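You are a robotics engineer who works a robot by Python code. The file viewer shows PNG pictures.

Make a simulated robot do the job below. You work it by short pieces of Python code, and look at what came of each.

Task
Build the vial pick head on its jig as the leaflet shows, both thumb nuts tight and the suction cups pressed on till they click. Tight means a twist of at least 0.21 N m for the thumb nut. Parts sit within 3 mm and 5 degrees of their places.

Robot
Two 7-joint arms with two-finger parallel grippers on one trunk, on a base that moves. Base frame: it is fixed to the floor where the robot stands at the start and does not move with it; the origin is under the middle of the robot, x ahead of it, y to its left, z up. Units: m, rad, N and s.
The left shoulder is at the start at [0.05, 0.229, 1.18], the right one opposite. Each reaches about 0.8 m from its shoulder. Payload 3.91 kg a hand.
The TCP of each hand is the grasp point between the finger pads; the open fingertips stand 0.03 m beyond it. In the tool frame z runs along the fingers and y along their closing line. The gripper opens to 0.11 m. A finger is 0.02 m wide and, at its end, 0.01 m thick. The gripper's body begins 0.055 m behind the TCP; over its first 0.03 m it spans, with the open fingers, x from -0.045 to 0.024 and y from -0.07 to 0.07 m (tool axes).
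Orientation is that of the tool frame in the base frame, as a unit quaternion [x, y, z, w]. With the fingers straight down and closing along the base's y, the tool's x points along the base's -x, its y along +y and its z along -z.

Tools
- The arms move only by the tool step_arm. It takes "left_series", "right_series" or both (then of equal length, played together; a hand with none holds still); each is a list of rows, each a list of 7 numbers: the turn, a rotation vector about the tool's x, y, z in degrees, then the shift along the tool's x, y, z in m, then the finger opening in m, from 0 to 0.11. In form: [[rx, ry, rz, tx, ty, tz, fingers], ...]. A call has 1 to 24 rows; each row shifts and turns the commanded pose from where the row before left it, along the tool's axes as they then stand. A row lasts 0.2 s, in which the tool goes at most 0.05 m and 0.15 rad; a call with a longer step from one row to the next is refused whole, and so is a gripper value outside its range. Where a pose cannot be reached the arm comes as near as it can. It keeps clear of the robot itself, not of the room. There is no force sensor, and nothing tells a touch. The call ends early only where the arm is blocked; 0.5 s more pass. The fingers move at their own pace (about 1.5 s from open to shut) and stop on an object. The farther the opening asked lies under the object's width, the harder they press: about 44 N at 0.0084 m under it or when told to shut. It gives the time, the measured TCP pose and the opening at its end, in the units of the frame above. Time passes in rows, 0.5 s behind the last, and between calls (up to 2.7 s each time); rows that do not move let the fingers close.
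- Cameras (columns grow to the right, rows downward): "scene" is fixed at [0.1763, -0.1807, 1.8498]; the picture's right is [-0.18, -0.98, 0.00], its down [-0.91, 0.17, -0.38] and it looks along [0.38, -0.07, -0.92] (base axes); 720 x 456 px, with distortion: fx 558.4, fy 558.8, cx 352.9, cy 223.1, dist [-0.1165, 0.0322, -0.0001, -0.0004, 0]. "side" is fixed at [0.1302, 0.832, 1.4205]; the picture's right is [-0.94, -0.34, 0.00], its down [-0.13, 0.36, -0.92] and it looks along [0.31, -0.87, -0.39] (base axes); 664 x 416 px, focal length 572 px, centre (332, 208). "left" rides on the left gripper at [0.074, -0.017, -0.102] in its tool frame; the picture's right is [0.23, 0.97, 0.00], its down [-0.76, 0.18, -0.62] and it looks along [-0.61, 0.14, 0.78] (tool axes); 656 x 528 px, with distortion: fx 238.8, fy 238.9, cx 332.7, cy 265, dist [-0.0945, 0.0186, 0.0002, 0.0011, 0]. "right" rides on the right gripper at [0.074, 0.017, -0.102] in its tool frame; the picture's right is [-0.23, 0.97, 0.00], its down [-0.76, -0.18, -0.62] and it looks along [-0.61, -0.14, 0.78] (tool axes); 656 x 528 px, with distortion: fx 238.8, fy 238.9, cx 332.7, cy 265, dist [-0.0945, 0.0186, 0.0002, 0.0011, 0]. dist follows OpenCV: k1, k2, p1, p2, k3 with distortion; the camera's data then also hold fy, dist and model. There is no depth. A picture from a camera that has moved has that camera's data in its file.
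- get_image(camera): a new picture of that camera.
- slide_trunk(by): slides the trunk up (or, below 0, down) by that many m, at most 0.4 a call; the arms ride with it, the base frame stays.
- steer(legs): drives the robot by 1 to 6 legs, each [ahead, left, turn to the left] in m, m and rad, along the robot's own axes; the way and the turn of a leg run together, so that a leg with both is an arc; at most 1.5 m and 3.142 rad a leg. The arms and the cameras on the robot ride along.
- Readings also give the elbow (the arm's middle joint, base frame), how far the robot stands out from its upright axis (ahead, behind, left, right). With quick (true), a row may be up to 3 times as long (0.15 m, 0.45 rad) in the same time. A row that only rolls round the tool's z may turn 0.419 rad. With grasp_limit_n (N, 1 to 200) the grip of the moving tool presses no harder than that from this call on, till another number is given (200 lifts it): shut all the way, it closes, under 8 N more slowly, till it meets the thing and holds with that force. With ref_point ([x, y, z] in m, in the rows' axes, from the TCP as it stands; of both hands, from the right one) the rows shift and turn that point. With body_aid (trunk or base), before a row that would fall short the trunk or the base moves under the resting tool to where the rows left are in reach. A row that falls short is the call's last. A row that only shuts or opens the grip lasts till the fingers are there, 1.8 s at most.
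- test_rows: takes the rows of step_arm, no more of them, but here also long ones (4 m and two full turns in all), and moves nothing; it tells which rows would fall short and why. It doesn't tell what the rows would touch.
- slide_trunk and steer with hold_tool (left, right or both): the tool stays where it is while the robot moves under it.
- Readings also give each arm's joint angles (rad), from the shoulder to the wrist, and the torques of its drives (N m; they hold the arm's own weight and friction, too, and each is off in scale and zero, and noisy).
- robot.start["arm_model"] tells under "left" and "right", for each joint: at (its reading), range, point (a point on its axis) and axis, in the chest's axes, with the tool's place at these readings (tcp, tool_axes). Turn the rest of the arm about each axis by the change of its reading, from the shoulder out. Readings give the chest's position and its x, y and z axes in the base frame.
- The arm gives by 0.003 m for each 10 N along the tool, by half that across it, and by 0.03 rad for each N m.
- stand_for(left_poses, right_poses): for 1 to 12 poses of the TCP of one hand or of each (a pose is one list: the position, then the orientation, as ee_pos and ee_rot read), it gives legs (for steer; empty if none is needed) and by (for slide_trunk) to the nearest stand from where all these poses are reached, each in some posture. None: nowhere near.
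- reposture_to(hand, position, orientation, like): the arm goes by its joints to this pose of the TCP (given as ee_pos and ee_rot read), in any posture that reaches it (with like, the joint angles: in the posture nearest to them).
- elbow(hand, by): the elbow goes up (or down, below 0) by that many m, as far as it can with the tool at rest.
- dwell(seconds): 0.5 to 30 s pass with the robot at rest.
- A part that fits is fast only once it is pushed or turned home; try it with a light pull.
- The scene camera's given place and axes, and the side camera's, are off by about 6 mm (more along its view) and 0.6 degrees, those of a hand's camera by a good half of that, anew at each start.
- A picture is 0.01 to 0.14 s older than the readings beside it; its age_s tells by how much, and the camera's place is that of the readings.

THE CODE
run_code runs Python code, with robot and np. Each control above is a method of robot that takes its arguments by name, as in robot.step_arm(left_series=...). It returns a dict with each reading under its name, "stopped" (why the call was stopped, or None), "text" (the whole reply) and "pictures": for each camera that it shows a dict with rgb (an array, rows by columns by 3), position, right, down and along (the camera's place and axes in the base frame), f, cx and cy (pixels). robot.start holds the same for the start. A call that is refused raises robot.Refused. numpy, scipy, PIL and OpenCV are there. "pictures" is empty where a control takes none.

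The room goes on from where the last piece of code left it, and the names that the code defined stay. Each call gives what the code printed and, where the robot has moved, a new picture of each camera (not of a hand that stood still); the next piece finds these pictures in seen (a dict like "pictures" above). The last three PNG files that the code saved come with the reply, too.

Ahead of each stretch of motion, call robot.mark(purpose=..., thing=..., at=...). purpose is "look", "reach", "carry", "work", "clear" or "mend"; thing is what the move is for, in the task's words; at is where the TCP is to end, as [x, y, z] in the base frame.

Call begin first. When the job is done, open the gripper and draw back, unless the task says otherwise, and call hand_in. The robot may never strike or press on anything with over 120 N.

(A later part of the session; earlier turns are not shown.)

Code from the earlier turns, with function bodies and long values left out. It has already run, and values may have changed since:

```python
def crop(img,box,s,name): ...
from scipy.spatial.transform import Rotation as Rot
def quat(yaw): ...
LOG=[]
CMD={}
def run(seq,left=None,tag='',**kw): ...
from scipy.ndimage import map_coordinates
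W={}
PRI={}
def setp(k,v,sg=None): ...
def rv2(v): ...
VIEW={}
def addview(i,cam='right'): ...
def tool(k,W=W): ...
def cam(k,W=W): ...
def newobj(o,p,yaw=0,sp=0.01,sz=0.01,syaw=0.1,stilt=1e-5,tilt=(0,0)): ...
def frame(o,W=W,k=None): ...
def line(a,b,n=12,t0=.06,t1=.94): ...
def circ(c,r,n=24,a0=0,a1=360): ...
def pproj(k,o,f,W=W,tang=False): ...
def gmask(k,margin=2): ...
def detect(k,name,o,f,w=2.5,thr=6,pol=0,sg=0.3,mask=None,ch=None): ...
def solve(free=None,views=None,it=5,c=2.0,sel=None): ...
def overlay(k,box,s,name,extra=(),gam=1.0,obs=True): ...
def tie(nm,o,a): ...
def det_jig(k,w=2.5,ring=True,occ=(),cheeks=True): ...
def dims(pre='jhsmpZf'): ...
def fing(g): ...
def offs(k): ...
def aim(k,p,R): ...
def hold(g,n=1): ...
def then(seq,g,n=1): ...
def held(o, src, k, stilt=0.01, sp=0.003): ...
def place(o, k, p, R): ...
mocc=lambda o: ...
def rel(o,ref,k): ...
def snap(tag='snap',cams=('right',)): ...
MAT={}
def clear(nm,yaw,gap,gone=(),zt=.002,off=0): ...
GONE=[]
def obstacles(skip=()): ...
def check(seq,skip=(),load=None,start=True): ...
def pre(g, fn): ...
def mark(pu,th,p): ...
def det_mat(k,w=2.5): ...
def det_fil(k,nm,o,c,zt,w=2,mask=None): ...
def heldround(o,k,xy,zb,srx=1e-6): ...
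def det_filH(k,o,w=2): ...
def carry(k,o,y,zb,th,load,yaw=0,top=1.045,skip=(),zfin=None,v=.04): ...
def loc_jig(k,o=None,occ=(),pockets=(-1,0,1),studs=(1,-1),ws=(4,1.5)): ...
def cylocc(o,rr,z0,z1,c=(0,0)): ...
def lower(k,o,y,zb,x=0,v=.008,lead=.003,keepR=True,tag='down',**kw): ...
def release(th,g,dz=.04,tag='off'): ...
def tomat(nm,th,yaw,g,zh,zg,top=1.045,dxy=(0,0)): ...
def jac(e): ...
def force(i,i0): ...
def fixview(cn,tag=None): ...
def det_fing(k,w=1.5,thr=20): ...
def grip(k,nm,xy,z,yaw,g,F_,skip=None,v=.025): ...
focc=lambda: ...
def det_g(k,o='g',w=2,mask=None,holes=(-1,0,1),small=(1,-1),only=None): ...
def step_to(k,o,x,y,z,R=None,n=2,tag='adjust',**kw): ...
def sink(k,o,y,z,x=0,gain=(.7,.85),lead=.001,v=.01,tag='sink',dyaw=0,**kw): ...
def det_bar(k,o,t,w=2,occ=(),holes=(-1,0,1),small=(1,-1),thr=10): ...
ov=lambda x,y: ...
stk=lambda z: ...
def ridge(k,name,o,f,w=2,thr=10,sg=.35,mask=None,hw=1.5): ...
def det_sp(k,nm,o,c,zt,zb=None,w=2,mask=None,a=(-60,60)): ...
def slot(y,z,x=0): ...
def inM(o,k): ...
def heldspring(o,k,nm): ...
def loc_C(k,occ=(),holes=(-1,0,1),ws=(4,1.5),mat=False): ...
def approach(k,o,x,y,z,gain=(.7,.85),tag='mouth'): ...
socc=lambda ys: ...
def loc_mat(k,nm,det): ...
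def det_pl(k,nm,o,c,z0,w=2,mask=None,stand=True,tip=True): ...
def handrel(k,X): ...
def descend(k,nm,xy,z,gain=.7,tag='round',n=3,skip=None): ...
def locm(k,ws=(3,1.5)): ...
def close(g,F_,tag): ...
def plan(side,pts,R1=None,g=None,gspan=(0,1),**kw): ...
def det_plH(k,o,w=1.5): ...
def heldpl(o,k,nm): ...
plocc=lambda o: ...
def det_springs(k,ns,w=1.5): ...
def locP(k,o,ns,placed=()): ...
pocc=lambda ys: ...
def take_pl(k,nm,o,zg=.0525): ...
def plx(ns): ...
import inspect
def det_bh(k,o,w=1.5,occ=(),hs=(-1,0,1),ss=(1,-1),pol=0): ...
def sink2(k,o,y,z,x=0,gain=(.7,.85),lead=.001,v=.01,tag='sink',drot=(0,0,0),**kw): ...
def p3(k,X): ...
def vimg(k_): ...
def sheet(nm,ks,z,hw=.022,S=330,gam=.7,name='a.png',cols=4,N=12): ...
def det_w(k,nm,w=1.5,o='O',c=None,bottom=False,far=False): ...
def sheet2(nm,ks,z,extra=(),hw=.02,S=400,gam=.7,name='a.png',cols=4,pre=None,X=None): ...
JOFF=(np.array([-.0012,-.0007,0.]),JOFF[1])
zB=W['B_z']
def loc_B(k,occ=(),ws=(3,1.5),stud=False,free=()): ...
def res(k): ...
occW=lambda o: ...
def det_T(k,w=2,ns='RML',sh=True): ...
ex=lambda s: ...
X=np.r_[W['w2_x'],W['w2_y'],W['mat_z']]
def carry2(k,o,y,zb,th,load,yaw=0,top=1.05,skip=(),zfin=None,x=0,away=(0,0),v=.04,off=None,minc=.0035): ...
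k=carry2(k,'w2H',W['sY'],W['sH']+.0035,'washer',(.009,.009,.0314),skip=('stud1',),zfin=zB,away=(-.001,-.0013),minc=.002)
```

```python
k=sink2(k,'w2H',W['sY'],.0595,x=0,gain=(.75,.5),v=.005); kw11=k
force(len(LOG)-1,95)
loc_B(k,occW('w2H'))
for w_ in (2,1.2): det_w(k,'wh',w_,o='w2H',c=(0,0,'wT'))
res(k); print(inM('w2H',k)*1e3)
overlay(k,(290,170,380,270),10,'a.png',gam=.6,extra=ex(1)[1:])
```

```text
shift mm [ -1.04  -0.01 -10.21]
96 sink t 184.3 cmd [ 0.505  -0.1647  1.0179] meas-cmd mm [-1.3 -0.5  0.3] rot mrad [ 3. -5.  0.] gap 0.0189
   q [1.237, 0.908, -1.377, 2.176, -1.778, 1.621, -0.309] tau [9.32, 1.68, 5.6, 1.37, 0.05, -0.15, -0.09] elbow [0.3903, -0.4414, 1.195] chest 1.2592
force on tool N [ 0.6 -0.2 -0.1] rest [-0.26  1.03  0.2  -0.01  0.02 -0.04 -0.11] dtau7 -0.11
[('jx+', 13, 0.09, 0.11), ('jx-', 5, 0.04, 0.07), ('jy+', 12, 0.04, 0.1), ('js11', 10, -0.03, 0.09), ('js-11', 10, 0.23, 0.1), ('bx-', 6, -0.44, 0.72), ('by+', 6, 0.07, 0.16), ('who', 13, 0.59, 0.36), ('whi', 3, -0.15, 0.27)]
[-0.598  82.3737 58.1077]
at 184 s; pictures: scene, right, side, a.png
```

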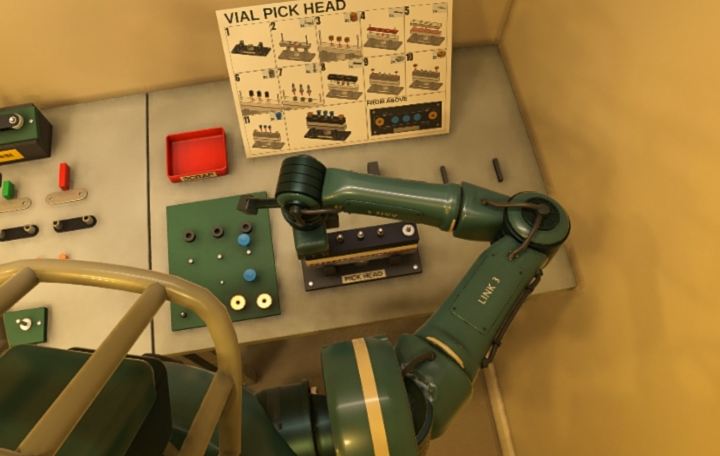

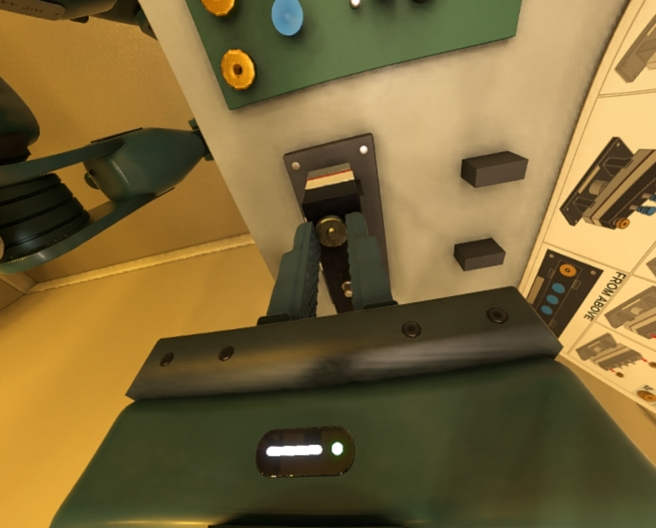

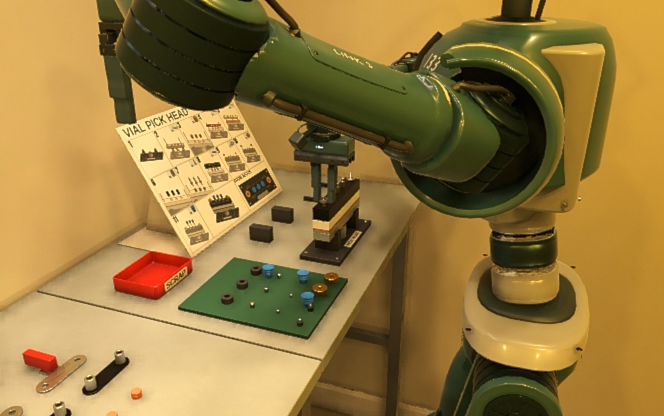

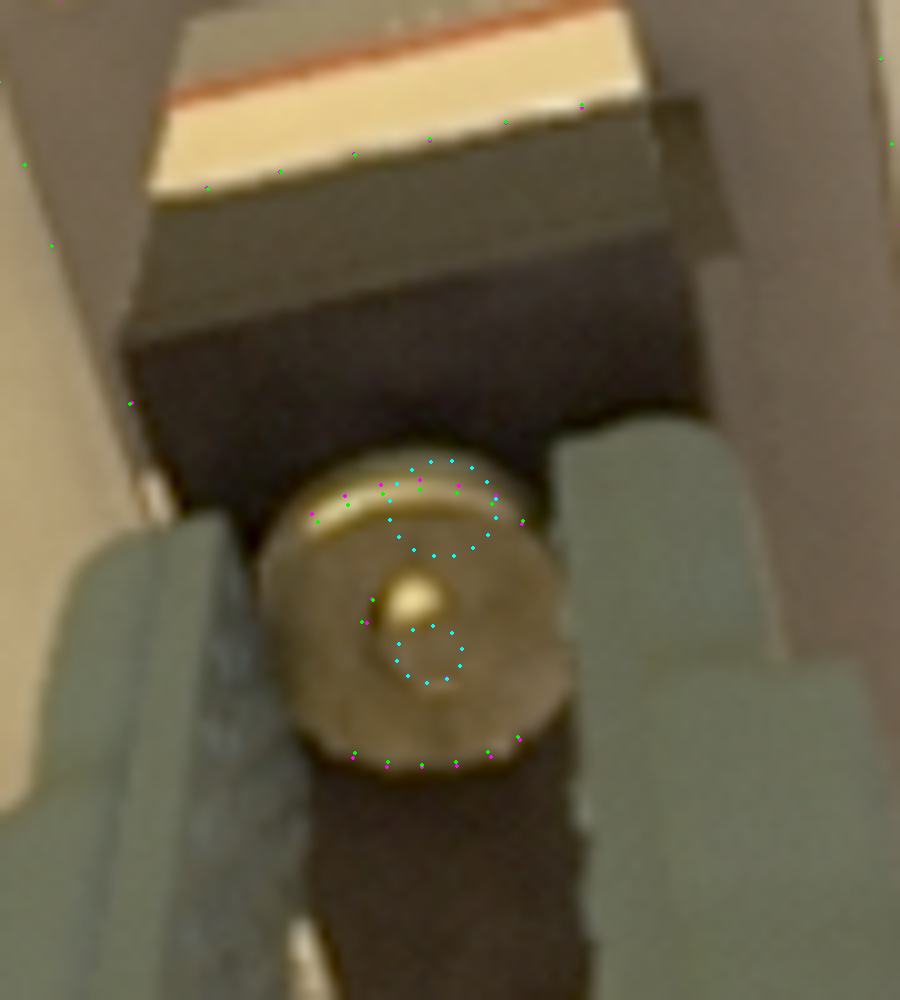

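```python
k=sink2(k,'w2H',W['sY'],zB-.0004,x=0,gain=(.6,0),v=.008); kw12=k
force(len(LOG)-1,95)
loc_B(k,occW('w2H')); c=inM('w2H',k); print(c*1e3)
if abs(c[2]-zB)<.0016:
    k=release('washer',.036,dz=.035); kw13=k
    loc_B(k)
    setp('WL_x',0,.001); setp('WL_y',W['sY'],.001)
    for w_ in (2,1.2):
        detect(k,'wlo','M',circ(('WL_x','WL_y','WR_z'),'wR',28),w_,mask=gmask(k,1),thr=8,pol=1); solve(['WL_x','WL_y'],[k],sel=lambda kk:kk[1]=='wlo')
    print(W['WL_x'],W['WL_y']); res(k)
overlay(k,(290,150,380,250),10,'a.png',gam=.6,extra=ex(1)[1:2])
KS=[k_ for k_ in VIEW if k_.startswith('right') and tool(k_)[0][1]>-.2]
sheet('nut1',KS,.875,name='b.png',hw=.025,N=16); sheet('nut2',KS,.875,name='c.png',hw=.025,N=16)
```

```text
shift mm [  0.36  -0.01 -11.34]
97 sink t 185.4 cmd [ 0.5054 -0.1647  1.0066] meas-cmd mm [-1.7 -0.5 -0.2] rot mrad [ 6. -5.  0.] gap 0.0189
   q [1.215, 0.908, -1.391, 2.168, -1.806, 1.6, -0.316] tau [9.89, 1.37, 5.57, 1.52, -0.1, -0.07, 0.02] elbow [0.3891, -0.4438, 1.1908] chest 1.2592
force on tool N [ 0.2  0.3 -0.7] rest [-0.    0.51 -0.06  0.29 -0.01 -0.02  0.  ] dtau7 0.0
[-0.642  82.1883 46.9078]
98 off washer t 186.6 cmd [ 0.5054 -0.1647  1.0416] meas-cmd mm [-2.8 -0.6 -0.5] rot mrad [ 6. -5.  0.] gap 0.0358
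   q [1.276, 0.913, -1.339, 2.192, -1.717, 1.665, -0.3] tau [10.08, 1.61, 5.73, 0.51, 0.03, 0.0, -0.07] elbow [0.3904, -0.4438, 1.2043] chest 1.2591
-0.0005755835986490797 0.08278380499115222
[('jx+', 12, 0.01, 0.11), ('jx-', 24, 0.22, 0.55), ('jy+', 12, 0.03, 0.08), ('js11', 10, -0.07, 0.14), ('js-11', 10, 0.21, 0.15), ('bx+', 2, 0.03, 0.09), ('bx-', 16, 0.02, 0.16), ('by+', 6, 0.17, 0.13), ('wlo', 28, 0.46, 0.23)]
at 187 s; pictures: scene, right, side, a.png, b.png, c.png
```

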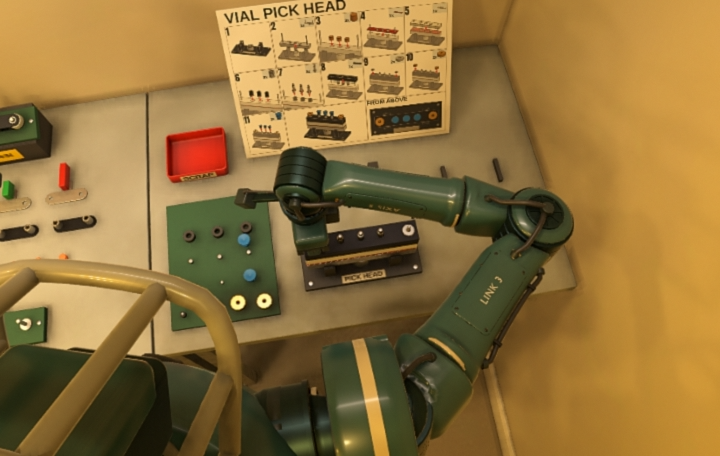

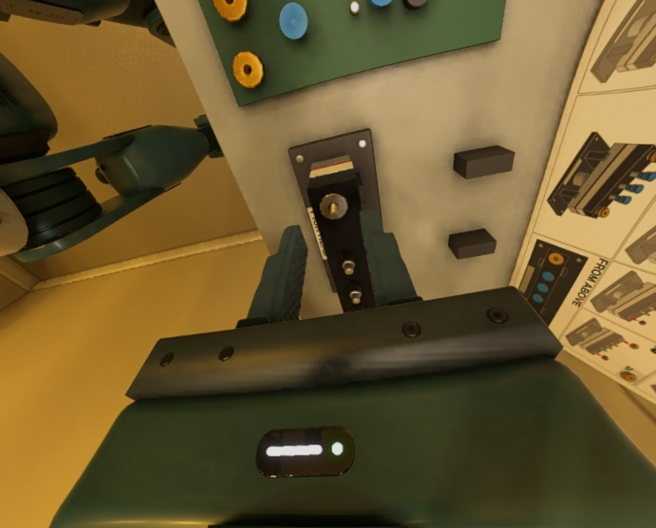

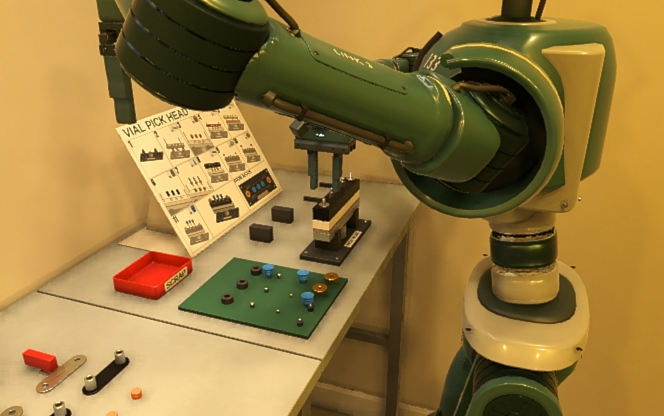

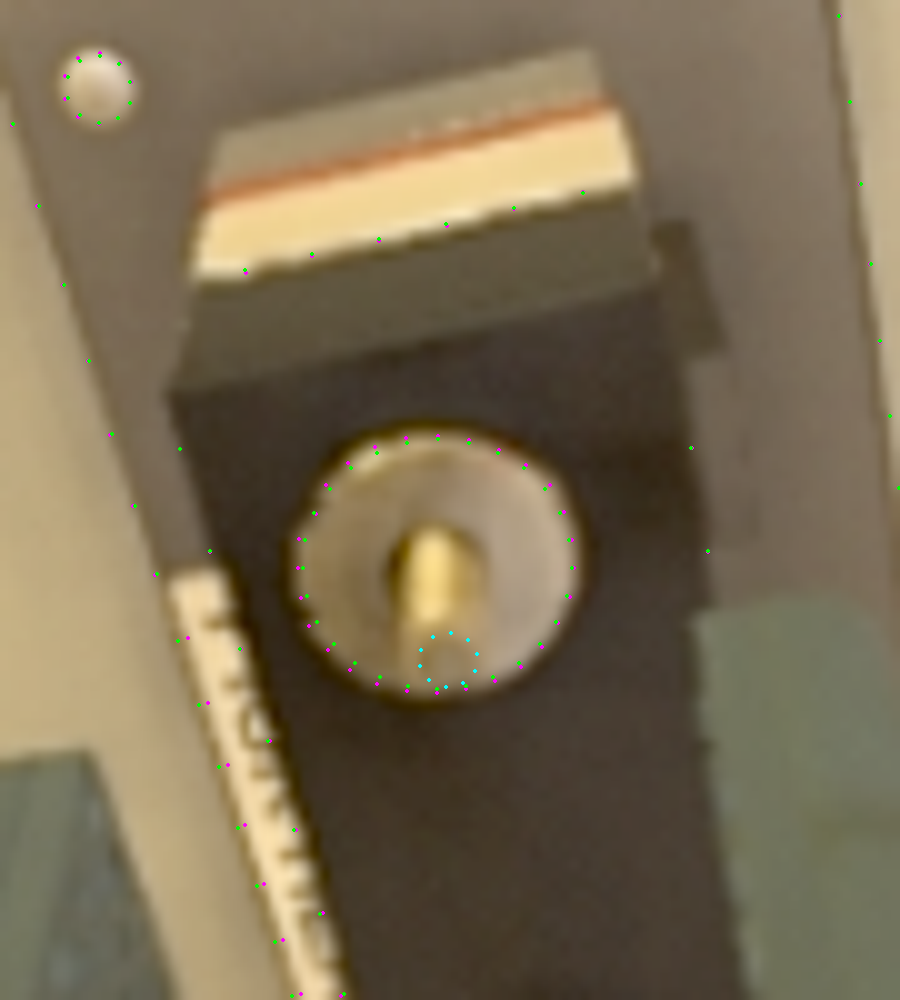

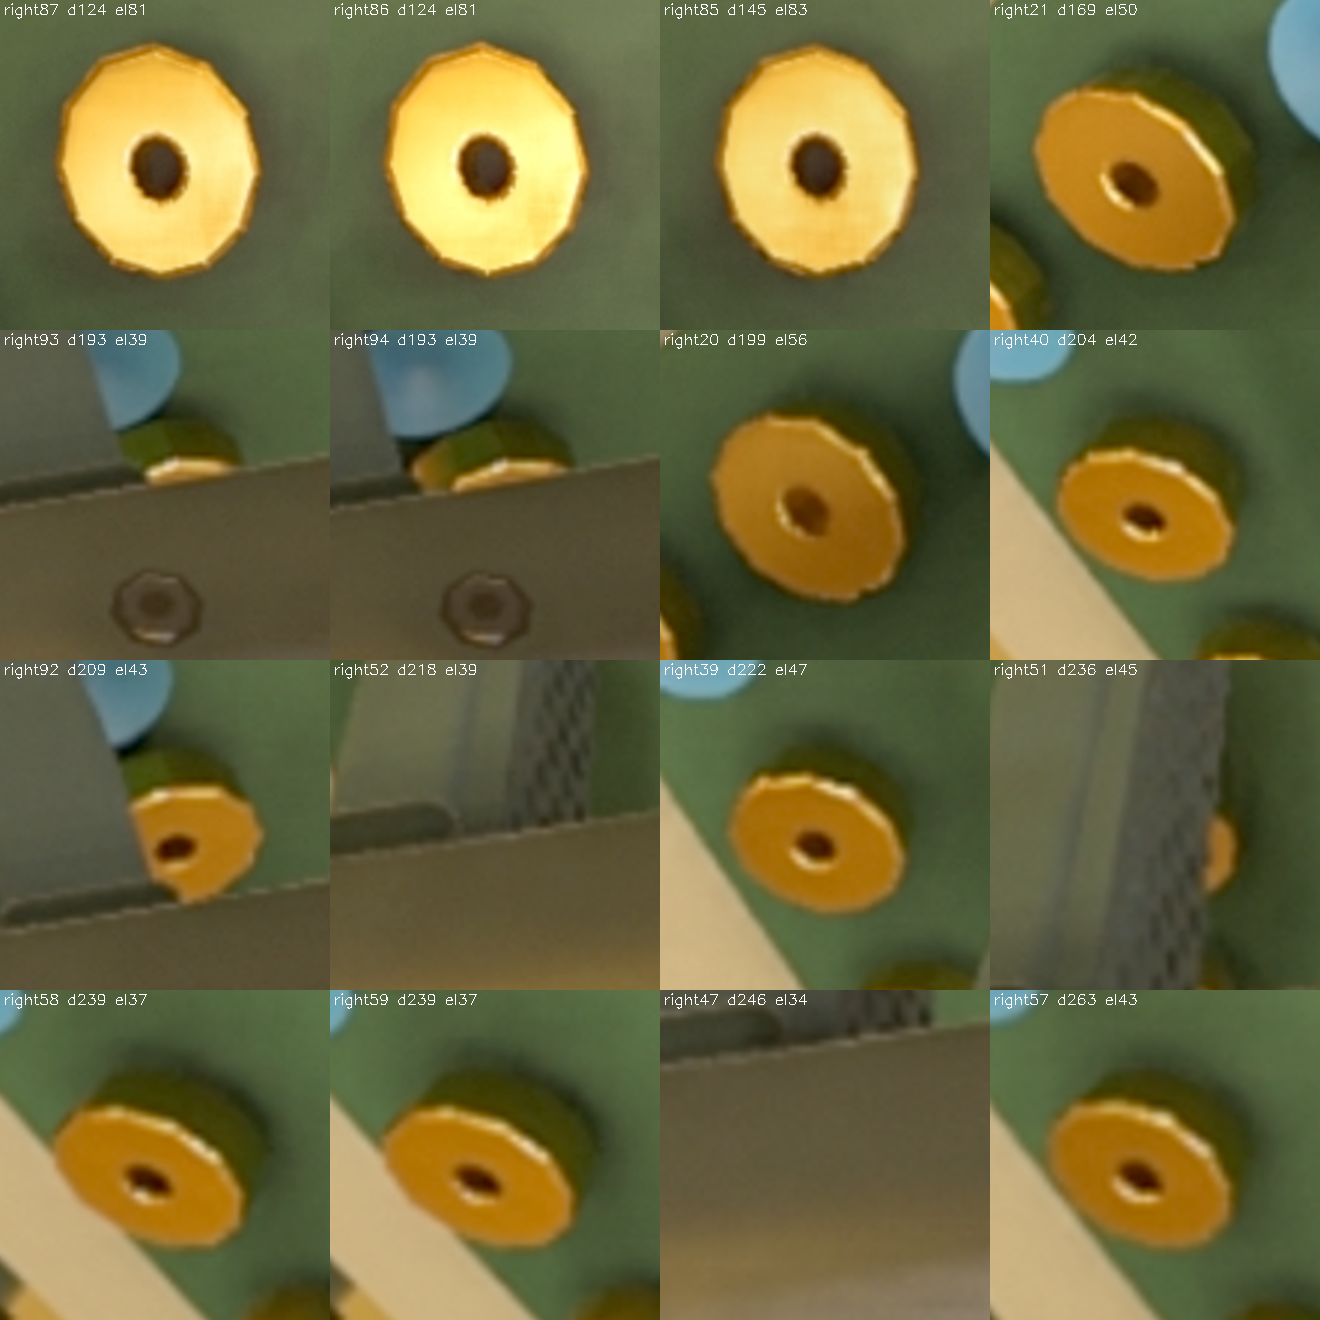

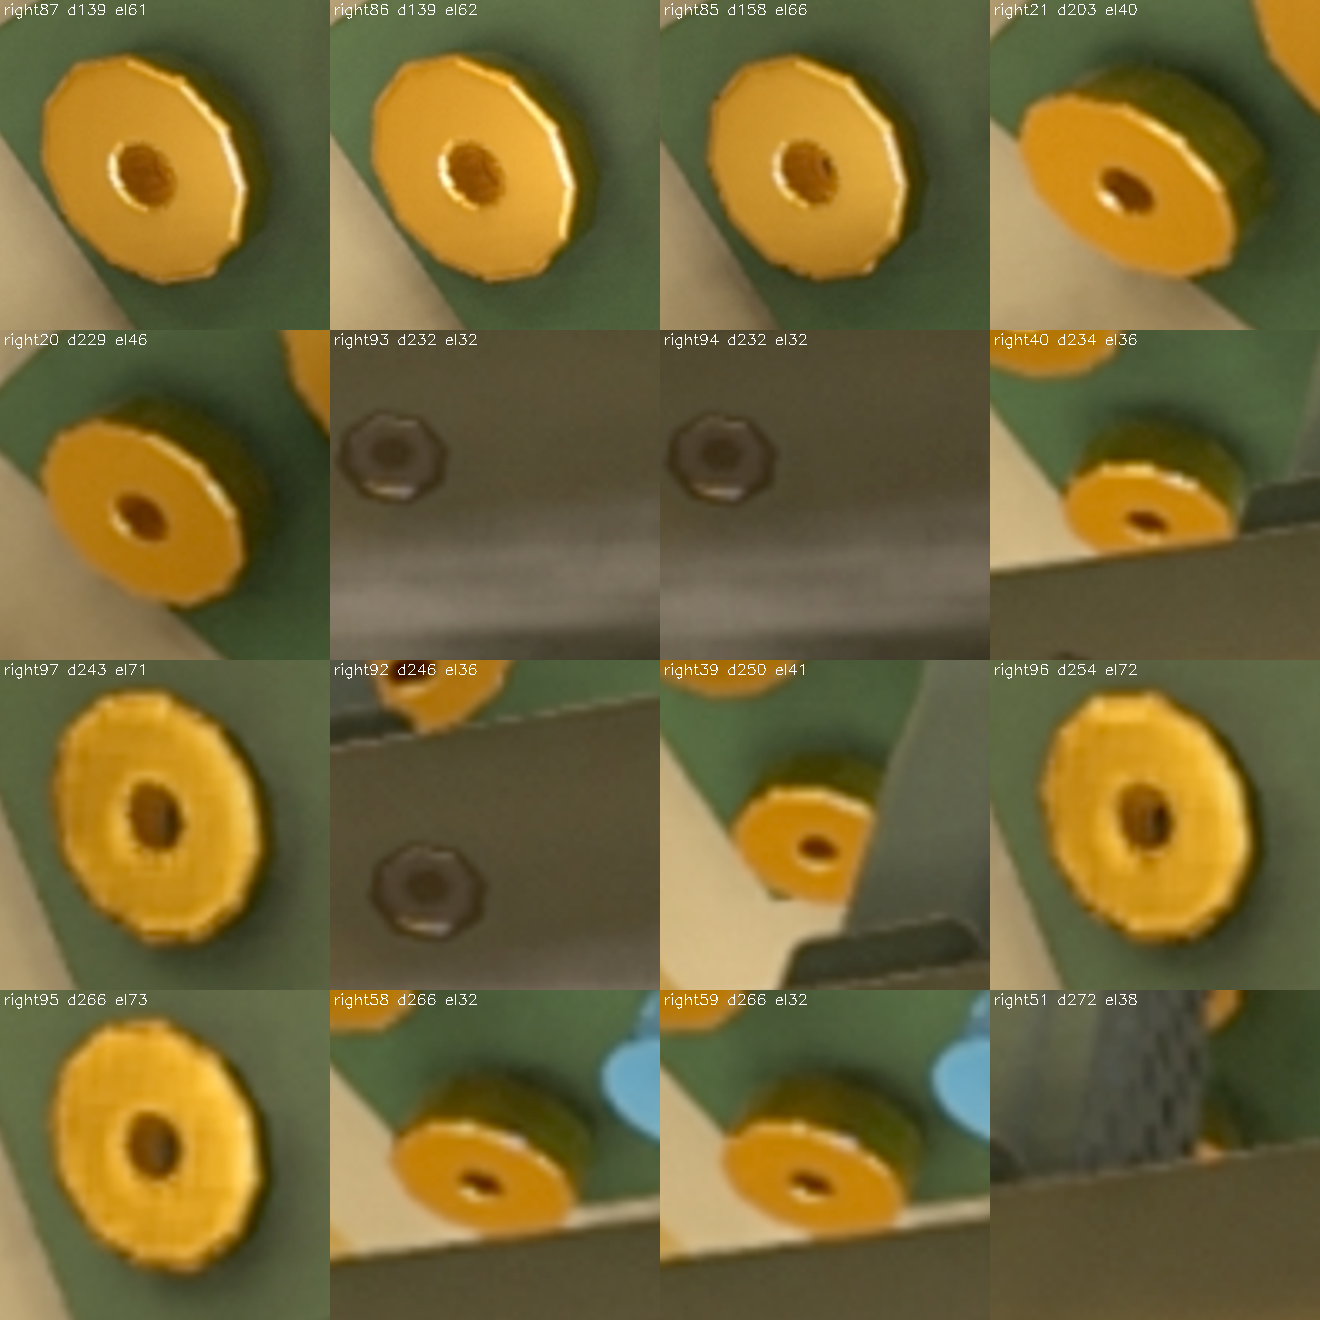

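```python
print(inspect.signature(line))
setp('nV',.0143,.001); setp('nh',.0035,.001); setp('nT',.011,.003)
def dodeca(z=0,r='nV',n=3):
    V=[(f'{np.cos(a):.6f}*{r}',f'{np.sin(a):.6f}*{r}',z) for a in np.radians(np.arange(13)*30)]
    return V
for nm,o in (('nut1','N1'),('nut2','N2')): newobj(o,(*MAT[nm]['p'],.881),0,.003,.003,1.)
# radial profile of the top outline gives the turn of the corners
def nut_phase(k_,o,r0=.0125,r1=.016):
    A=np.radians(np.arange(0,360,3.)); rs=np.arange(r0,r1,.0001); p,R=frame(o,W,k_); c=cam(k_); im=VIEW[k_]['f']; g=im[...,0]-.5*im[...,2]
    Q=[]
    for rr in rs:
        uv=pproj(k_,o,circ((0,0,0),float(rr),120)); Q.append(map_coordinates(g,[uv[:,1]-.5,uv[:,0]-.5],order=3))
    Q=np.array(Q); d=-np.gradient(Q,axis=0); re=rs[d.argmax(0)]
    return re
u=pproj('right86','N1',circ((0,0,0),.01,4)); print(u, [p3('right86',frame('N1')[0]+[.01*np.cos(a),.01*np.sin(a),0]) for a in (0,np.pi/4,np.pi/2)])
for o,ks in (('N1',['right85','right86']),('N2',['right85','right86','right97'])):
    for k_ in ks:
        re=nut_phase(k_,o); A=np.radians(np.arange(120)*3.); z=(re*np.exp(12j*A)).mean()*2; print(o,k_,re.mean().round(4),abs(z).round(5),np.degrees(np.angle(z)/12).round(1))
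```

```text
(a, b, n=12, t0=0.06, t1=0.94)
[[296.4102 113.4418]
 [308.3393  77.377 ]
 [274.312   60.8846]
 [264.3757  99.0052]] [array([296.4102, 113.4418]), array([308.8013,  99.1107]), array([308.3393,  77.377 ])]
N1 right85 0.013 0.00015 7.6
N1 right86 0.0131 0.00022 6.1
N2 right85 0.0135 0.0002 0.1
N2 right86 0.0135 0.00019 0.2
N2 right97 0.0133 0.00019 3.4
at 187 s; pictures: none, as the robot has not moved
```

```python
setp('nV',.0137,.001)
for o,a in (('N1',6.5),('N2',.2)): W[o+'_yaw']=np.radians(a); PRI[o+'_yaw']=(np.radians(a),.1)
def det_n(k,o,w=1.5,pre=None,hole=True,far=False,thr=12):
    pre=pre or o; V=dodeca(); m=gmask(k,1); n=0; p,R=frame(o,W,k); cp=R.T@(cam(k)['p']-p); el=np.degrees(np.arctan2(cp[2],np.hypot(*cp[:2])))
    for i in range(12):
        a=np.radians(30*i+15); f_=(np.cos(a)*cp[0]+np.sin(a)*cp[1])/np.hypot(*cp[:2])
        n+=detect(k,f'{pre}e{i}',o,line(V[i],V[i+1],3,.2,.8),w,mask=m,thr=thr,ch=(1,0,0) if False else None)
    if hole and el>58: n+=detect(k,pre+'h',o,circ((0,0,0),'nh',12),w,mask=m,thr=thr,pol=-1)
    return n
VN={'N1':['right85','right86','right20','right21','right39','right40','right57','right59'],'N2':['right85','right86','right20','right21','right97','right59','right95']}
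loc95=[locm(k_) for k_ in ()]
for w_ in (2,1.2):
    for o,ks in VN.items(): print(o,[det_n(k_,o,w_) for k_ in ks])
    solve(['N1_','N2_','nV','nh'],sel=lambda kk:kk[1][:2] in('N1','N2'))
    print({n_:round(W[n_]*1e3,2) for n_ in W if n_[:3] in('N1_','N2_') or n_ in('nV','nh')})
def bot(o,z):
    V=dodeca(z); return [(o,line(V[i],V[i+1],2,0,.5)) for i in range(12)]
sheet2('nut1',VN['N1'],.876,bot('N1',-.0146),hw=.024,S=330,name='a.png',pre='N1',gam=.55); sheet2('nut2',VN['N2'],.876,bot('N2',-.0146),hw=.024,S=330,name='b.png',pre='N2',gam=.55)
```

```text
N1 [48, 45, 36, 36, 36, 36, 36, 36]
N2 [47, 48, 32, 35, 46, 22, 48]
{'nV': np.float64(13.87), 'nh': np.float64(3.86), 'N1_x': np.float64(457.11), 'N1_y': np.float64(-13.69), 'N1_z': np.float64(880.52), 'N1_yaw': np.float64(111.78), 'N1_rx': 0.0, 'N1_ry': 0.0, 'N2_x': np.float64(451.74), 'N2_y': np.float64(-61.04), 'N2_z': np.float64(880.8), 'N2_yaw': np.float64(17.43), 'N2_rx': 0.0, 'N2_ry': 0.0}
N1 [33, 33, 36, 36, 36, 36, 35, 36]
N2 [48, 46, 32, 35, 42, 22, 40]
{'nV': np.float64(13.94), 'nh': np.float64(3.92), 'N1_x': np.float64(457.18), 'N1_y': np.float64(-13.74), 'N1_z': np.float64(880.52), 'N1_yaw': np.float64(102.75), 'N1_rx': 0.0, 'N1_ry': 0.0, 'N2_x': np.float64(451.75), 'N2_y': np.float64(-61.13), 'N2_z': np.float64(880.7), 'N2_yaw': np.float64(11.05), 'N2_rx': 0.0, 'N2_ry': 0.0}
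at 187 s; pictures: a.png, b.png
```

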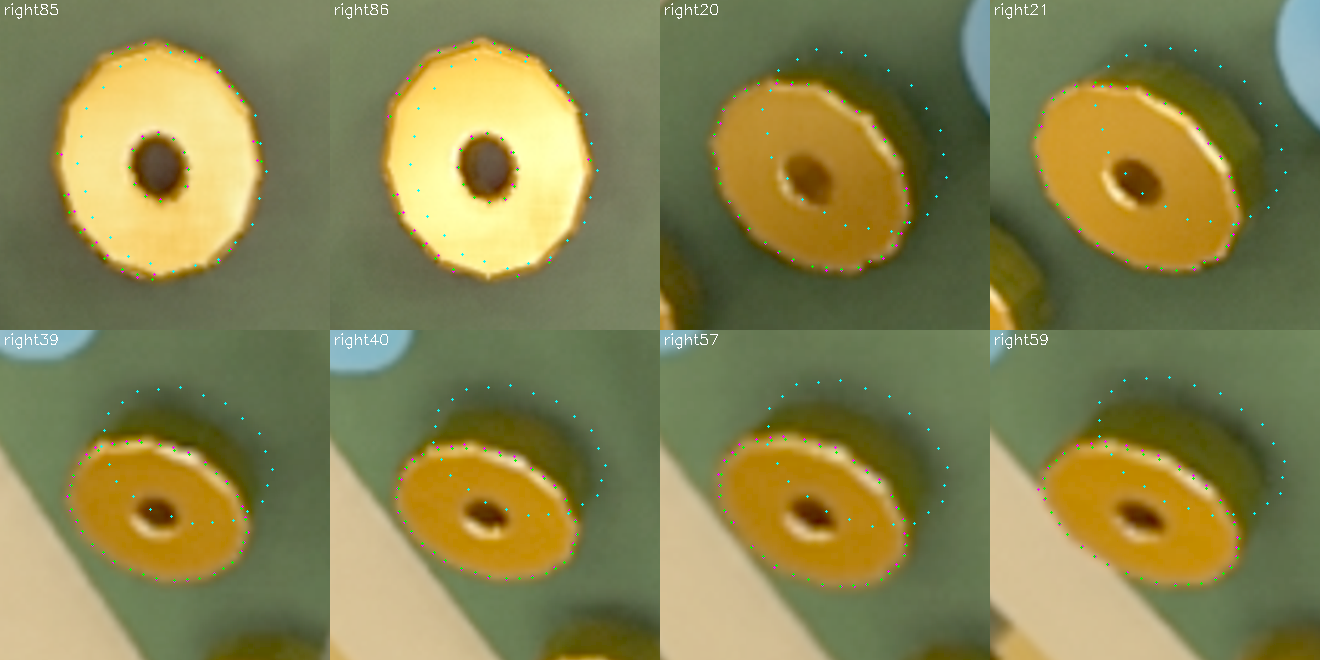

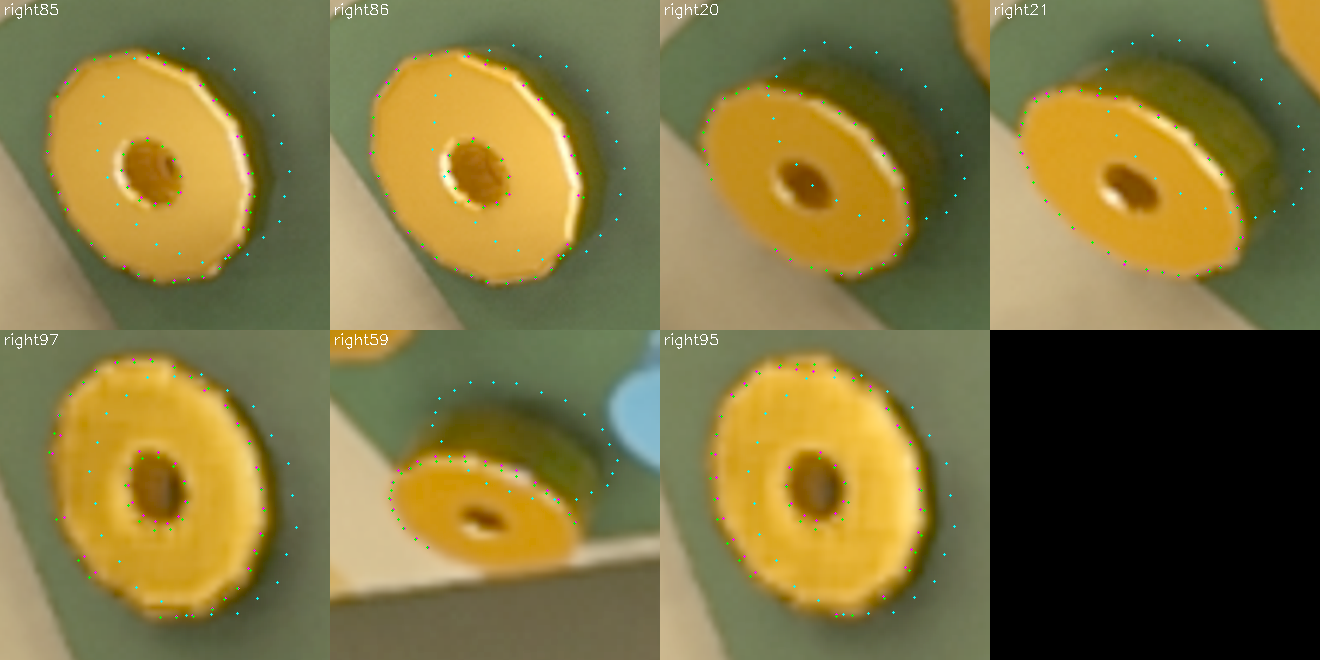

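```python
for nm,o in (('nut1','N1'),('nut2','N2')):
    MAT[nm]['p']=np.array([W[o+'_x'],W[o+'_y']])
    y0=np.degrees(W[o+'_yaw'])+15
    print(nm,[(round(y0+30*i,1),clear(nm,y0+30*i,.036,GONE,.003)) for i in range(1,7)])
T=[]
for k_ in ('right85','right86','right71','right73','right83','right84'):
    p,R=frame('M'); A=p3(k_,p+R@[0,W['sY'],W['sH']]); B=p3(k_,p+R@[0,W['sY'],.047]); print(k_,A,B)
crop((255*(vimg('right85')/255.)**.7).astype(np.uint8),(0,360,50,415),18,'a.png')
crop((255*(vimg('right83')/255.)**.7).astype(np.uint8),(255,52,300,95),20,'b.png')
for k_ in VIEW:
    if k_.startswith('right') and int(k_[5:])<84:
        for s in (1,-1):
            X_=p+R@[0,s*W['sY'],.056]; c=cam(k_); d=c['p']-X_; u=p3(k_,X_); el=np.degrees(np.arcsin(d[2]/np.linalg.norm(d)))
            if 0<u[0]<656 and 0<u[1]<420 and el<50 and np.linalg.norm(d)<.2 and int(k_[5:])>8: print(k_,s,u.round(0),round(np.linalg.norm(d),3),round(el))
```

```text
nut1 [(np.float64(50.9), (np.float64(4.1), 'cup2')), (np.float64(80.9), (np.float64(4.0), 'cup2')), (np.float64(110.9), (9, '')), (np.float64(140.9), (np.float64(0.8), 'cup3')), (np.float64(170.9), (np.float64(-3.5), 'cup3')), (np.float64(200.9), (np.float64(-0.7), 'cup3'))]
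nut2 [(np.float64(45.6), (9, '')), (np.float64(75.6), (9, '')), (np.float64(105.6), (np.float64(5.1), 'cup2')), (np.float64(135.6), (np.float64(5.1), 'cup2')), (np.float64(165.6), (np.float64(3.8), 'nut1')), (np.float64(195.6), (np.float64(2.4), 'nut1'))]
right85 [-34.0806 428.758 ] [ 26.7991 376.3289]
right86 [-248.4455  579.0054] [-54.2252 442.4562]
right71 [-31.6052 300.4498] [ 19.6906 272.0572]
right73 [-410.7532  435.7214] [-127.0946  335.9013]
right83 [268.9943  71.7904] [279.994   73.6625]
right84 [293.3887  75.2467] [297.9409  76.1084]
right9 -1 [357. 328.] 0.193 37
right12 -1 [350. 337.] 0.148 34
right13 -1 [353. 352.] 0.144 31
right14 -1 [350. 303.] 0.167 42
right17 -1 [360. 357.] 0.182 30
right18 -1 [359. 374.] 0.176 26
right19 -1 [355. 328.] 0.196 37
right29 -1 [356. 324.] 0.198 37
right30 -1 [361. 377.] 0.174 25
right37 -1 [357. 366.] 0.178 28
right41 -1 [345. 297.] 0.167 44
right42 -1 [346. 302.] 0.168 42
right43 -1 [346. 319.] 0.159 39
right44 -1 [346. 319.] 0.159 39
right45 -1 [346. 277.] 0.184 48
right48 -1 [353. 328.] 0.194 36
right49 -1 [355. 346.] 0.186 32
right60 -1 [346. 282.] 0.181 47
right61 -1 [345. 286.] 0.179 46
right62 -1 [346. 299.] 0.17 43
right69 -1 [353. 327.] 0.197 36
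right82 -1 [355. 327.] 0.195 36
right83 -1 [356. 346.] 0.186 32
at 187 s; pictures: a.png, b.png
```

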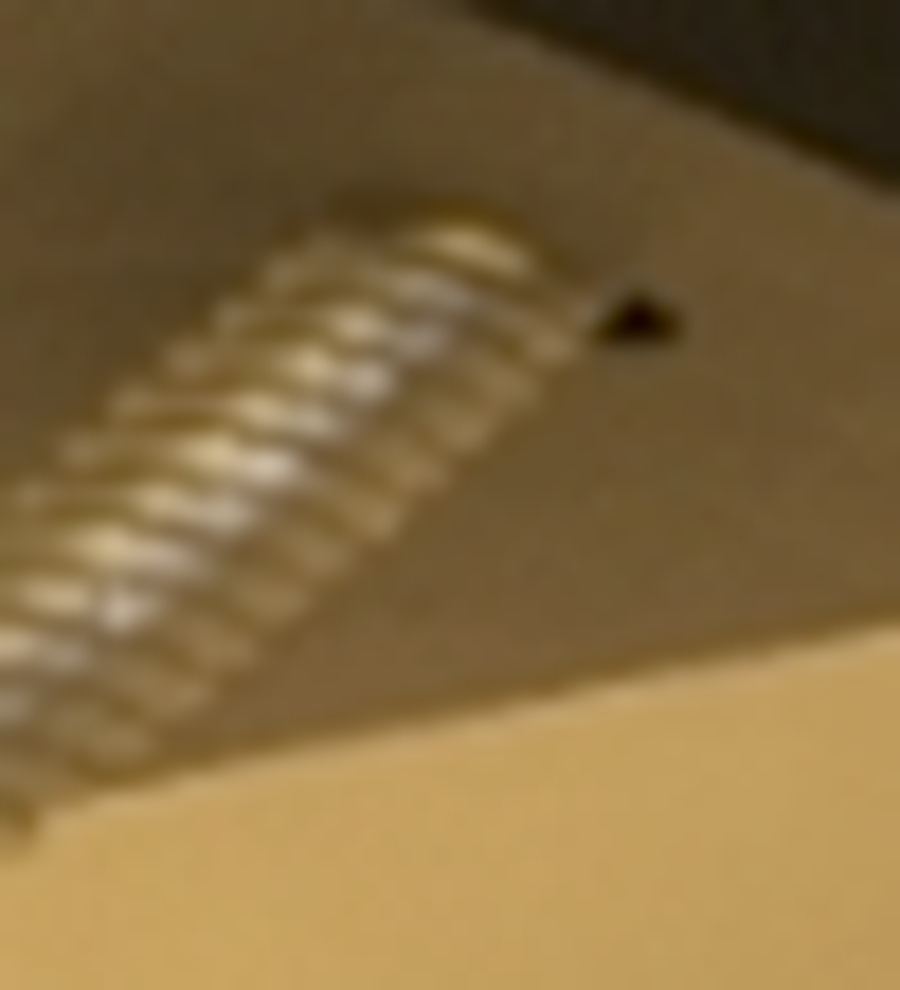

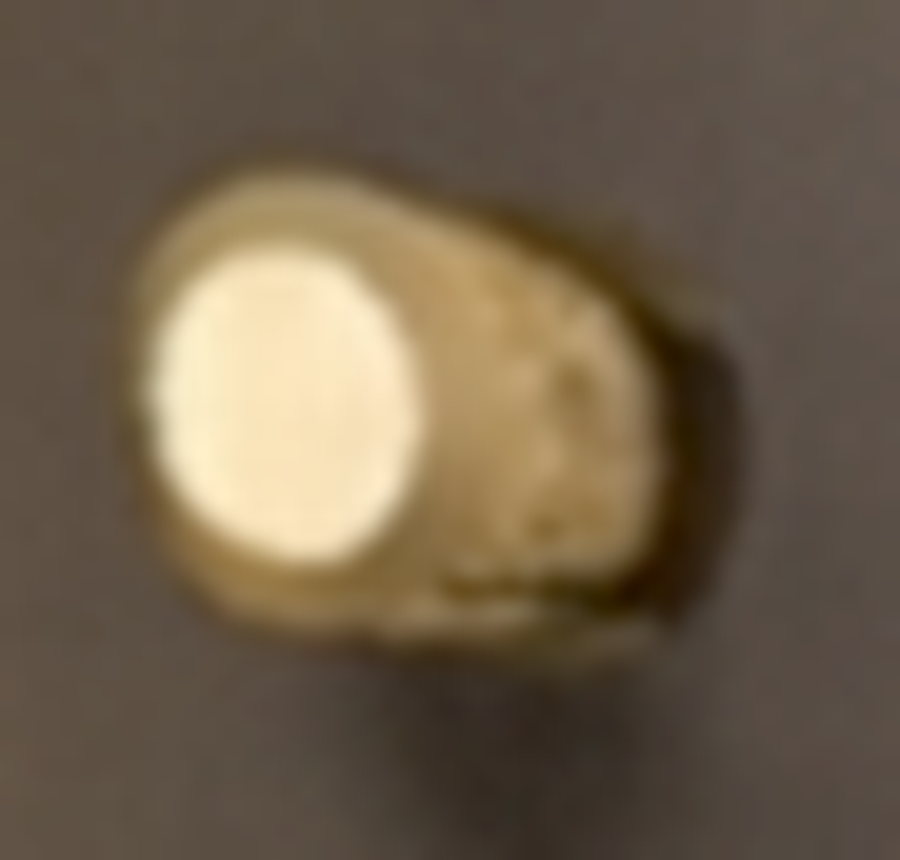

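```python
yn=np.degrees(W['N2_yaw'])+75
k=tomat('nut2','thumb nut',yn,.036,.922,.901,top=1.05); kn0=k
locm(k)
for w_ in (2.5,1.2): n=det_n(k,'N2',w_); solve([k+'_'],[k])
res(k); X=frame('N2')[0]; print('nut top from tcp',handrel(k,X)*1e3, tool(k)[0], Rot.from_matrix(tool(k)[1]@quat(yn).T).as_rotvec()*1e3)
overlay(k,(270,170,400,290),9,'a.png',gam=.7)
```

```text
rows 8 nearest: [('nut2', 10.9, 7), ('cup2', 12.4, 7), ('stud1', 23.8, 1), ('PL', 98.5, 0)]
99 over nut2 t 188.7 cmd [ 0.4525 -0.0603  0.9217] meas-cmd mm [-1.2 -0.6  0.2] rot mrad [ 0.  3. -0.] gap 0.0358
   q [1.049, 0.567, -1.567, 2.117, -2.089, 1.564, 0.234] tau [9.46, 0.56, 5.01, 2.88, -0.11, -0.1, 0.0] elbow [0.4302, -0.3601, 1.1257] chest 1.2592
[('ax-', 12, -0.05, 0.13), ('ay-', 19, -0.05, 0.11), ('N2e0', 3, 0.04, 0.08), ('N2e1', 3, -0.05, 0.12), ('N2e2', 3, 0.0, 0.02), ('N2e3', 3, 0.08, 0.11), ('N2e4', 3, 0.05, 0.32), ('N2e5', 3, 0.06, 0.18), ('N2e6', 3, 0.07, 0.35), ('N2e7', 3, 0.14, 0.15), ('N2e8', 3, 0.34, 0.17), ('N2e9', 3, 0.24, 0.11), ('N2e10', 3, 0.16, 0.01), ('N2e11', 3, 0.03, 0.09), ('N2h', 5, -0.52, 0.3)]
nut top from tcp [  0.3      1.0493 -40.2563] [ 0.4513 -0.0621  0.921 ] [ 0.2942  2.3106 -0.1984]
at 189 s; pictures: scene, right, side, a.png
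```

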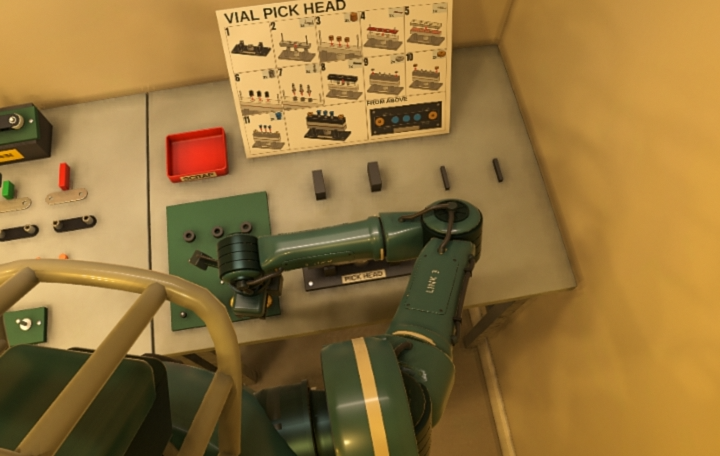

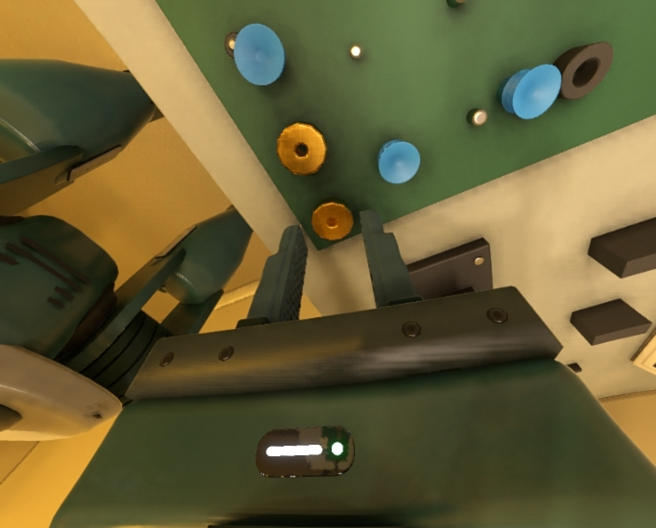

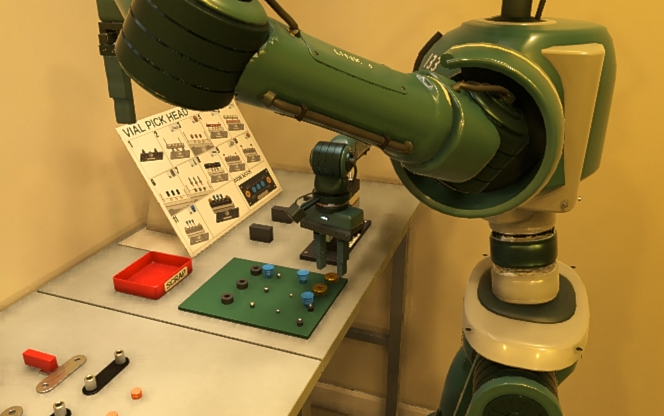

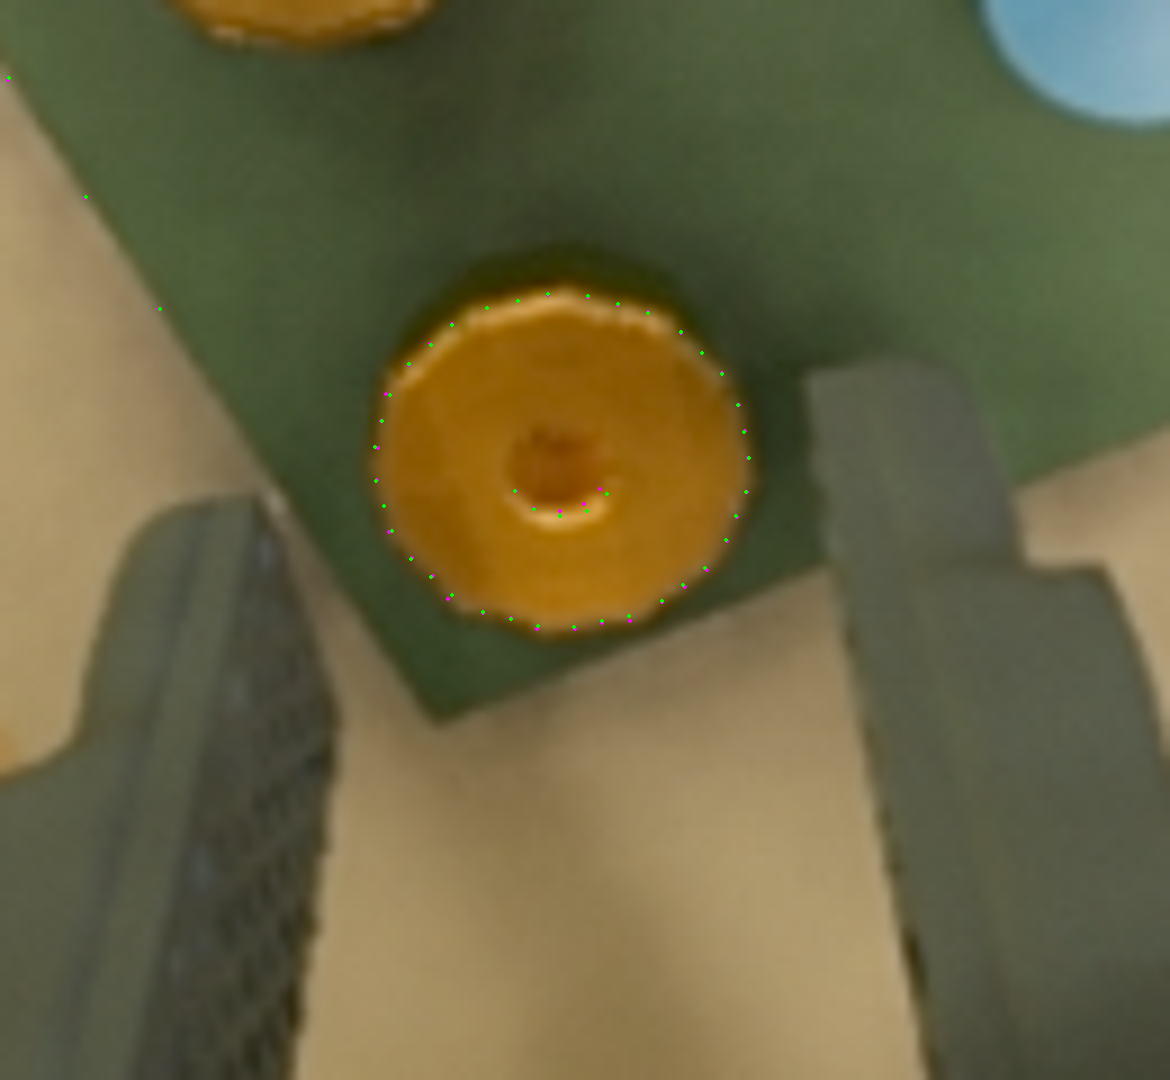

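```python
k=descend(k,'nut2',X[:2],W['mat_z']+.0343,gain=.6,n=3); kn1=k
locm(k)
for w_ in (2.5,1.2): n=det_n(k,'N2',w_); solve([k+'_'],[k])
print('nut top from tcp',handrel(k,X)*1e3, tool(k)[0], Rot.from_matrix(tool(k)[1]@quat(yn).T).as_rotvec()*1e3)
overlay(k,(270,180,400,300),8,'a.png',gam=.7)
```

```text
shift mm [  0.27   0.57 -20.25]
rows 3 nearest: [('cup2', 9.4, 2), ('stud1', 40.1, 0)]
100 round nut2 t 189.6 cmd [ 0.4528 -0.0598  0.9014] meas-cmd mm [ 0.1 -1.6 -1.1] rot mrad [-1.  2. -0.] gap 0.0358
   q [1.019, 0.562, -1.593, 2.075, -2.131, 1.525, 0.215] tau [9.67, 0.52, 5.02, 3.07, -0.06, -0.1, -0.03] elbow [0.4251, -0.3567, 1.1165] chest 1.2592
nut top from tcp [ -0.9582   0.4808 -19.5056] [ 0.4526 -0.0618  0.9002] [-0.5588  0.5535  1.5632]
at 190 s; pictures: scene, right, side, a.png
```

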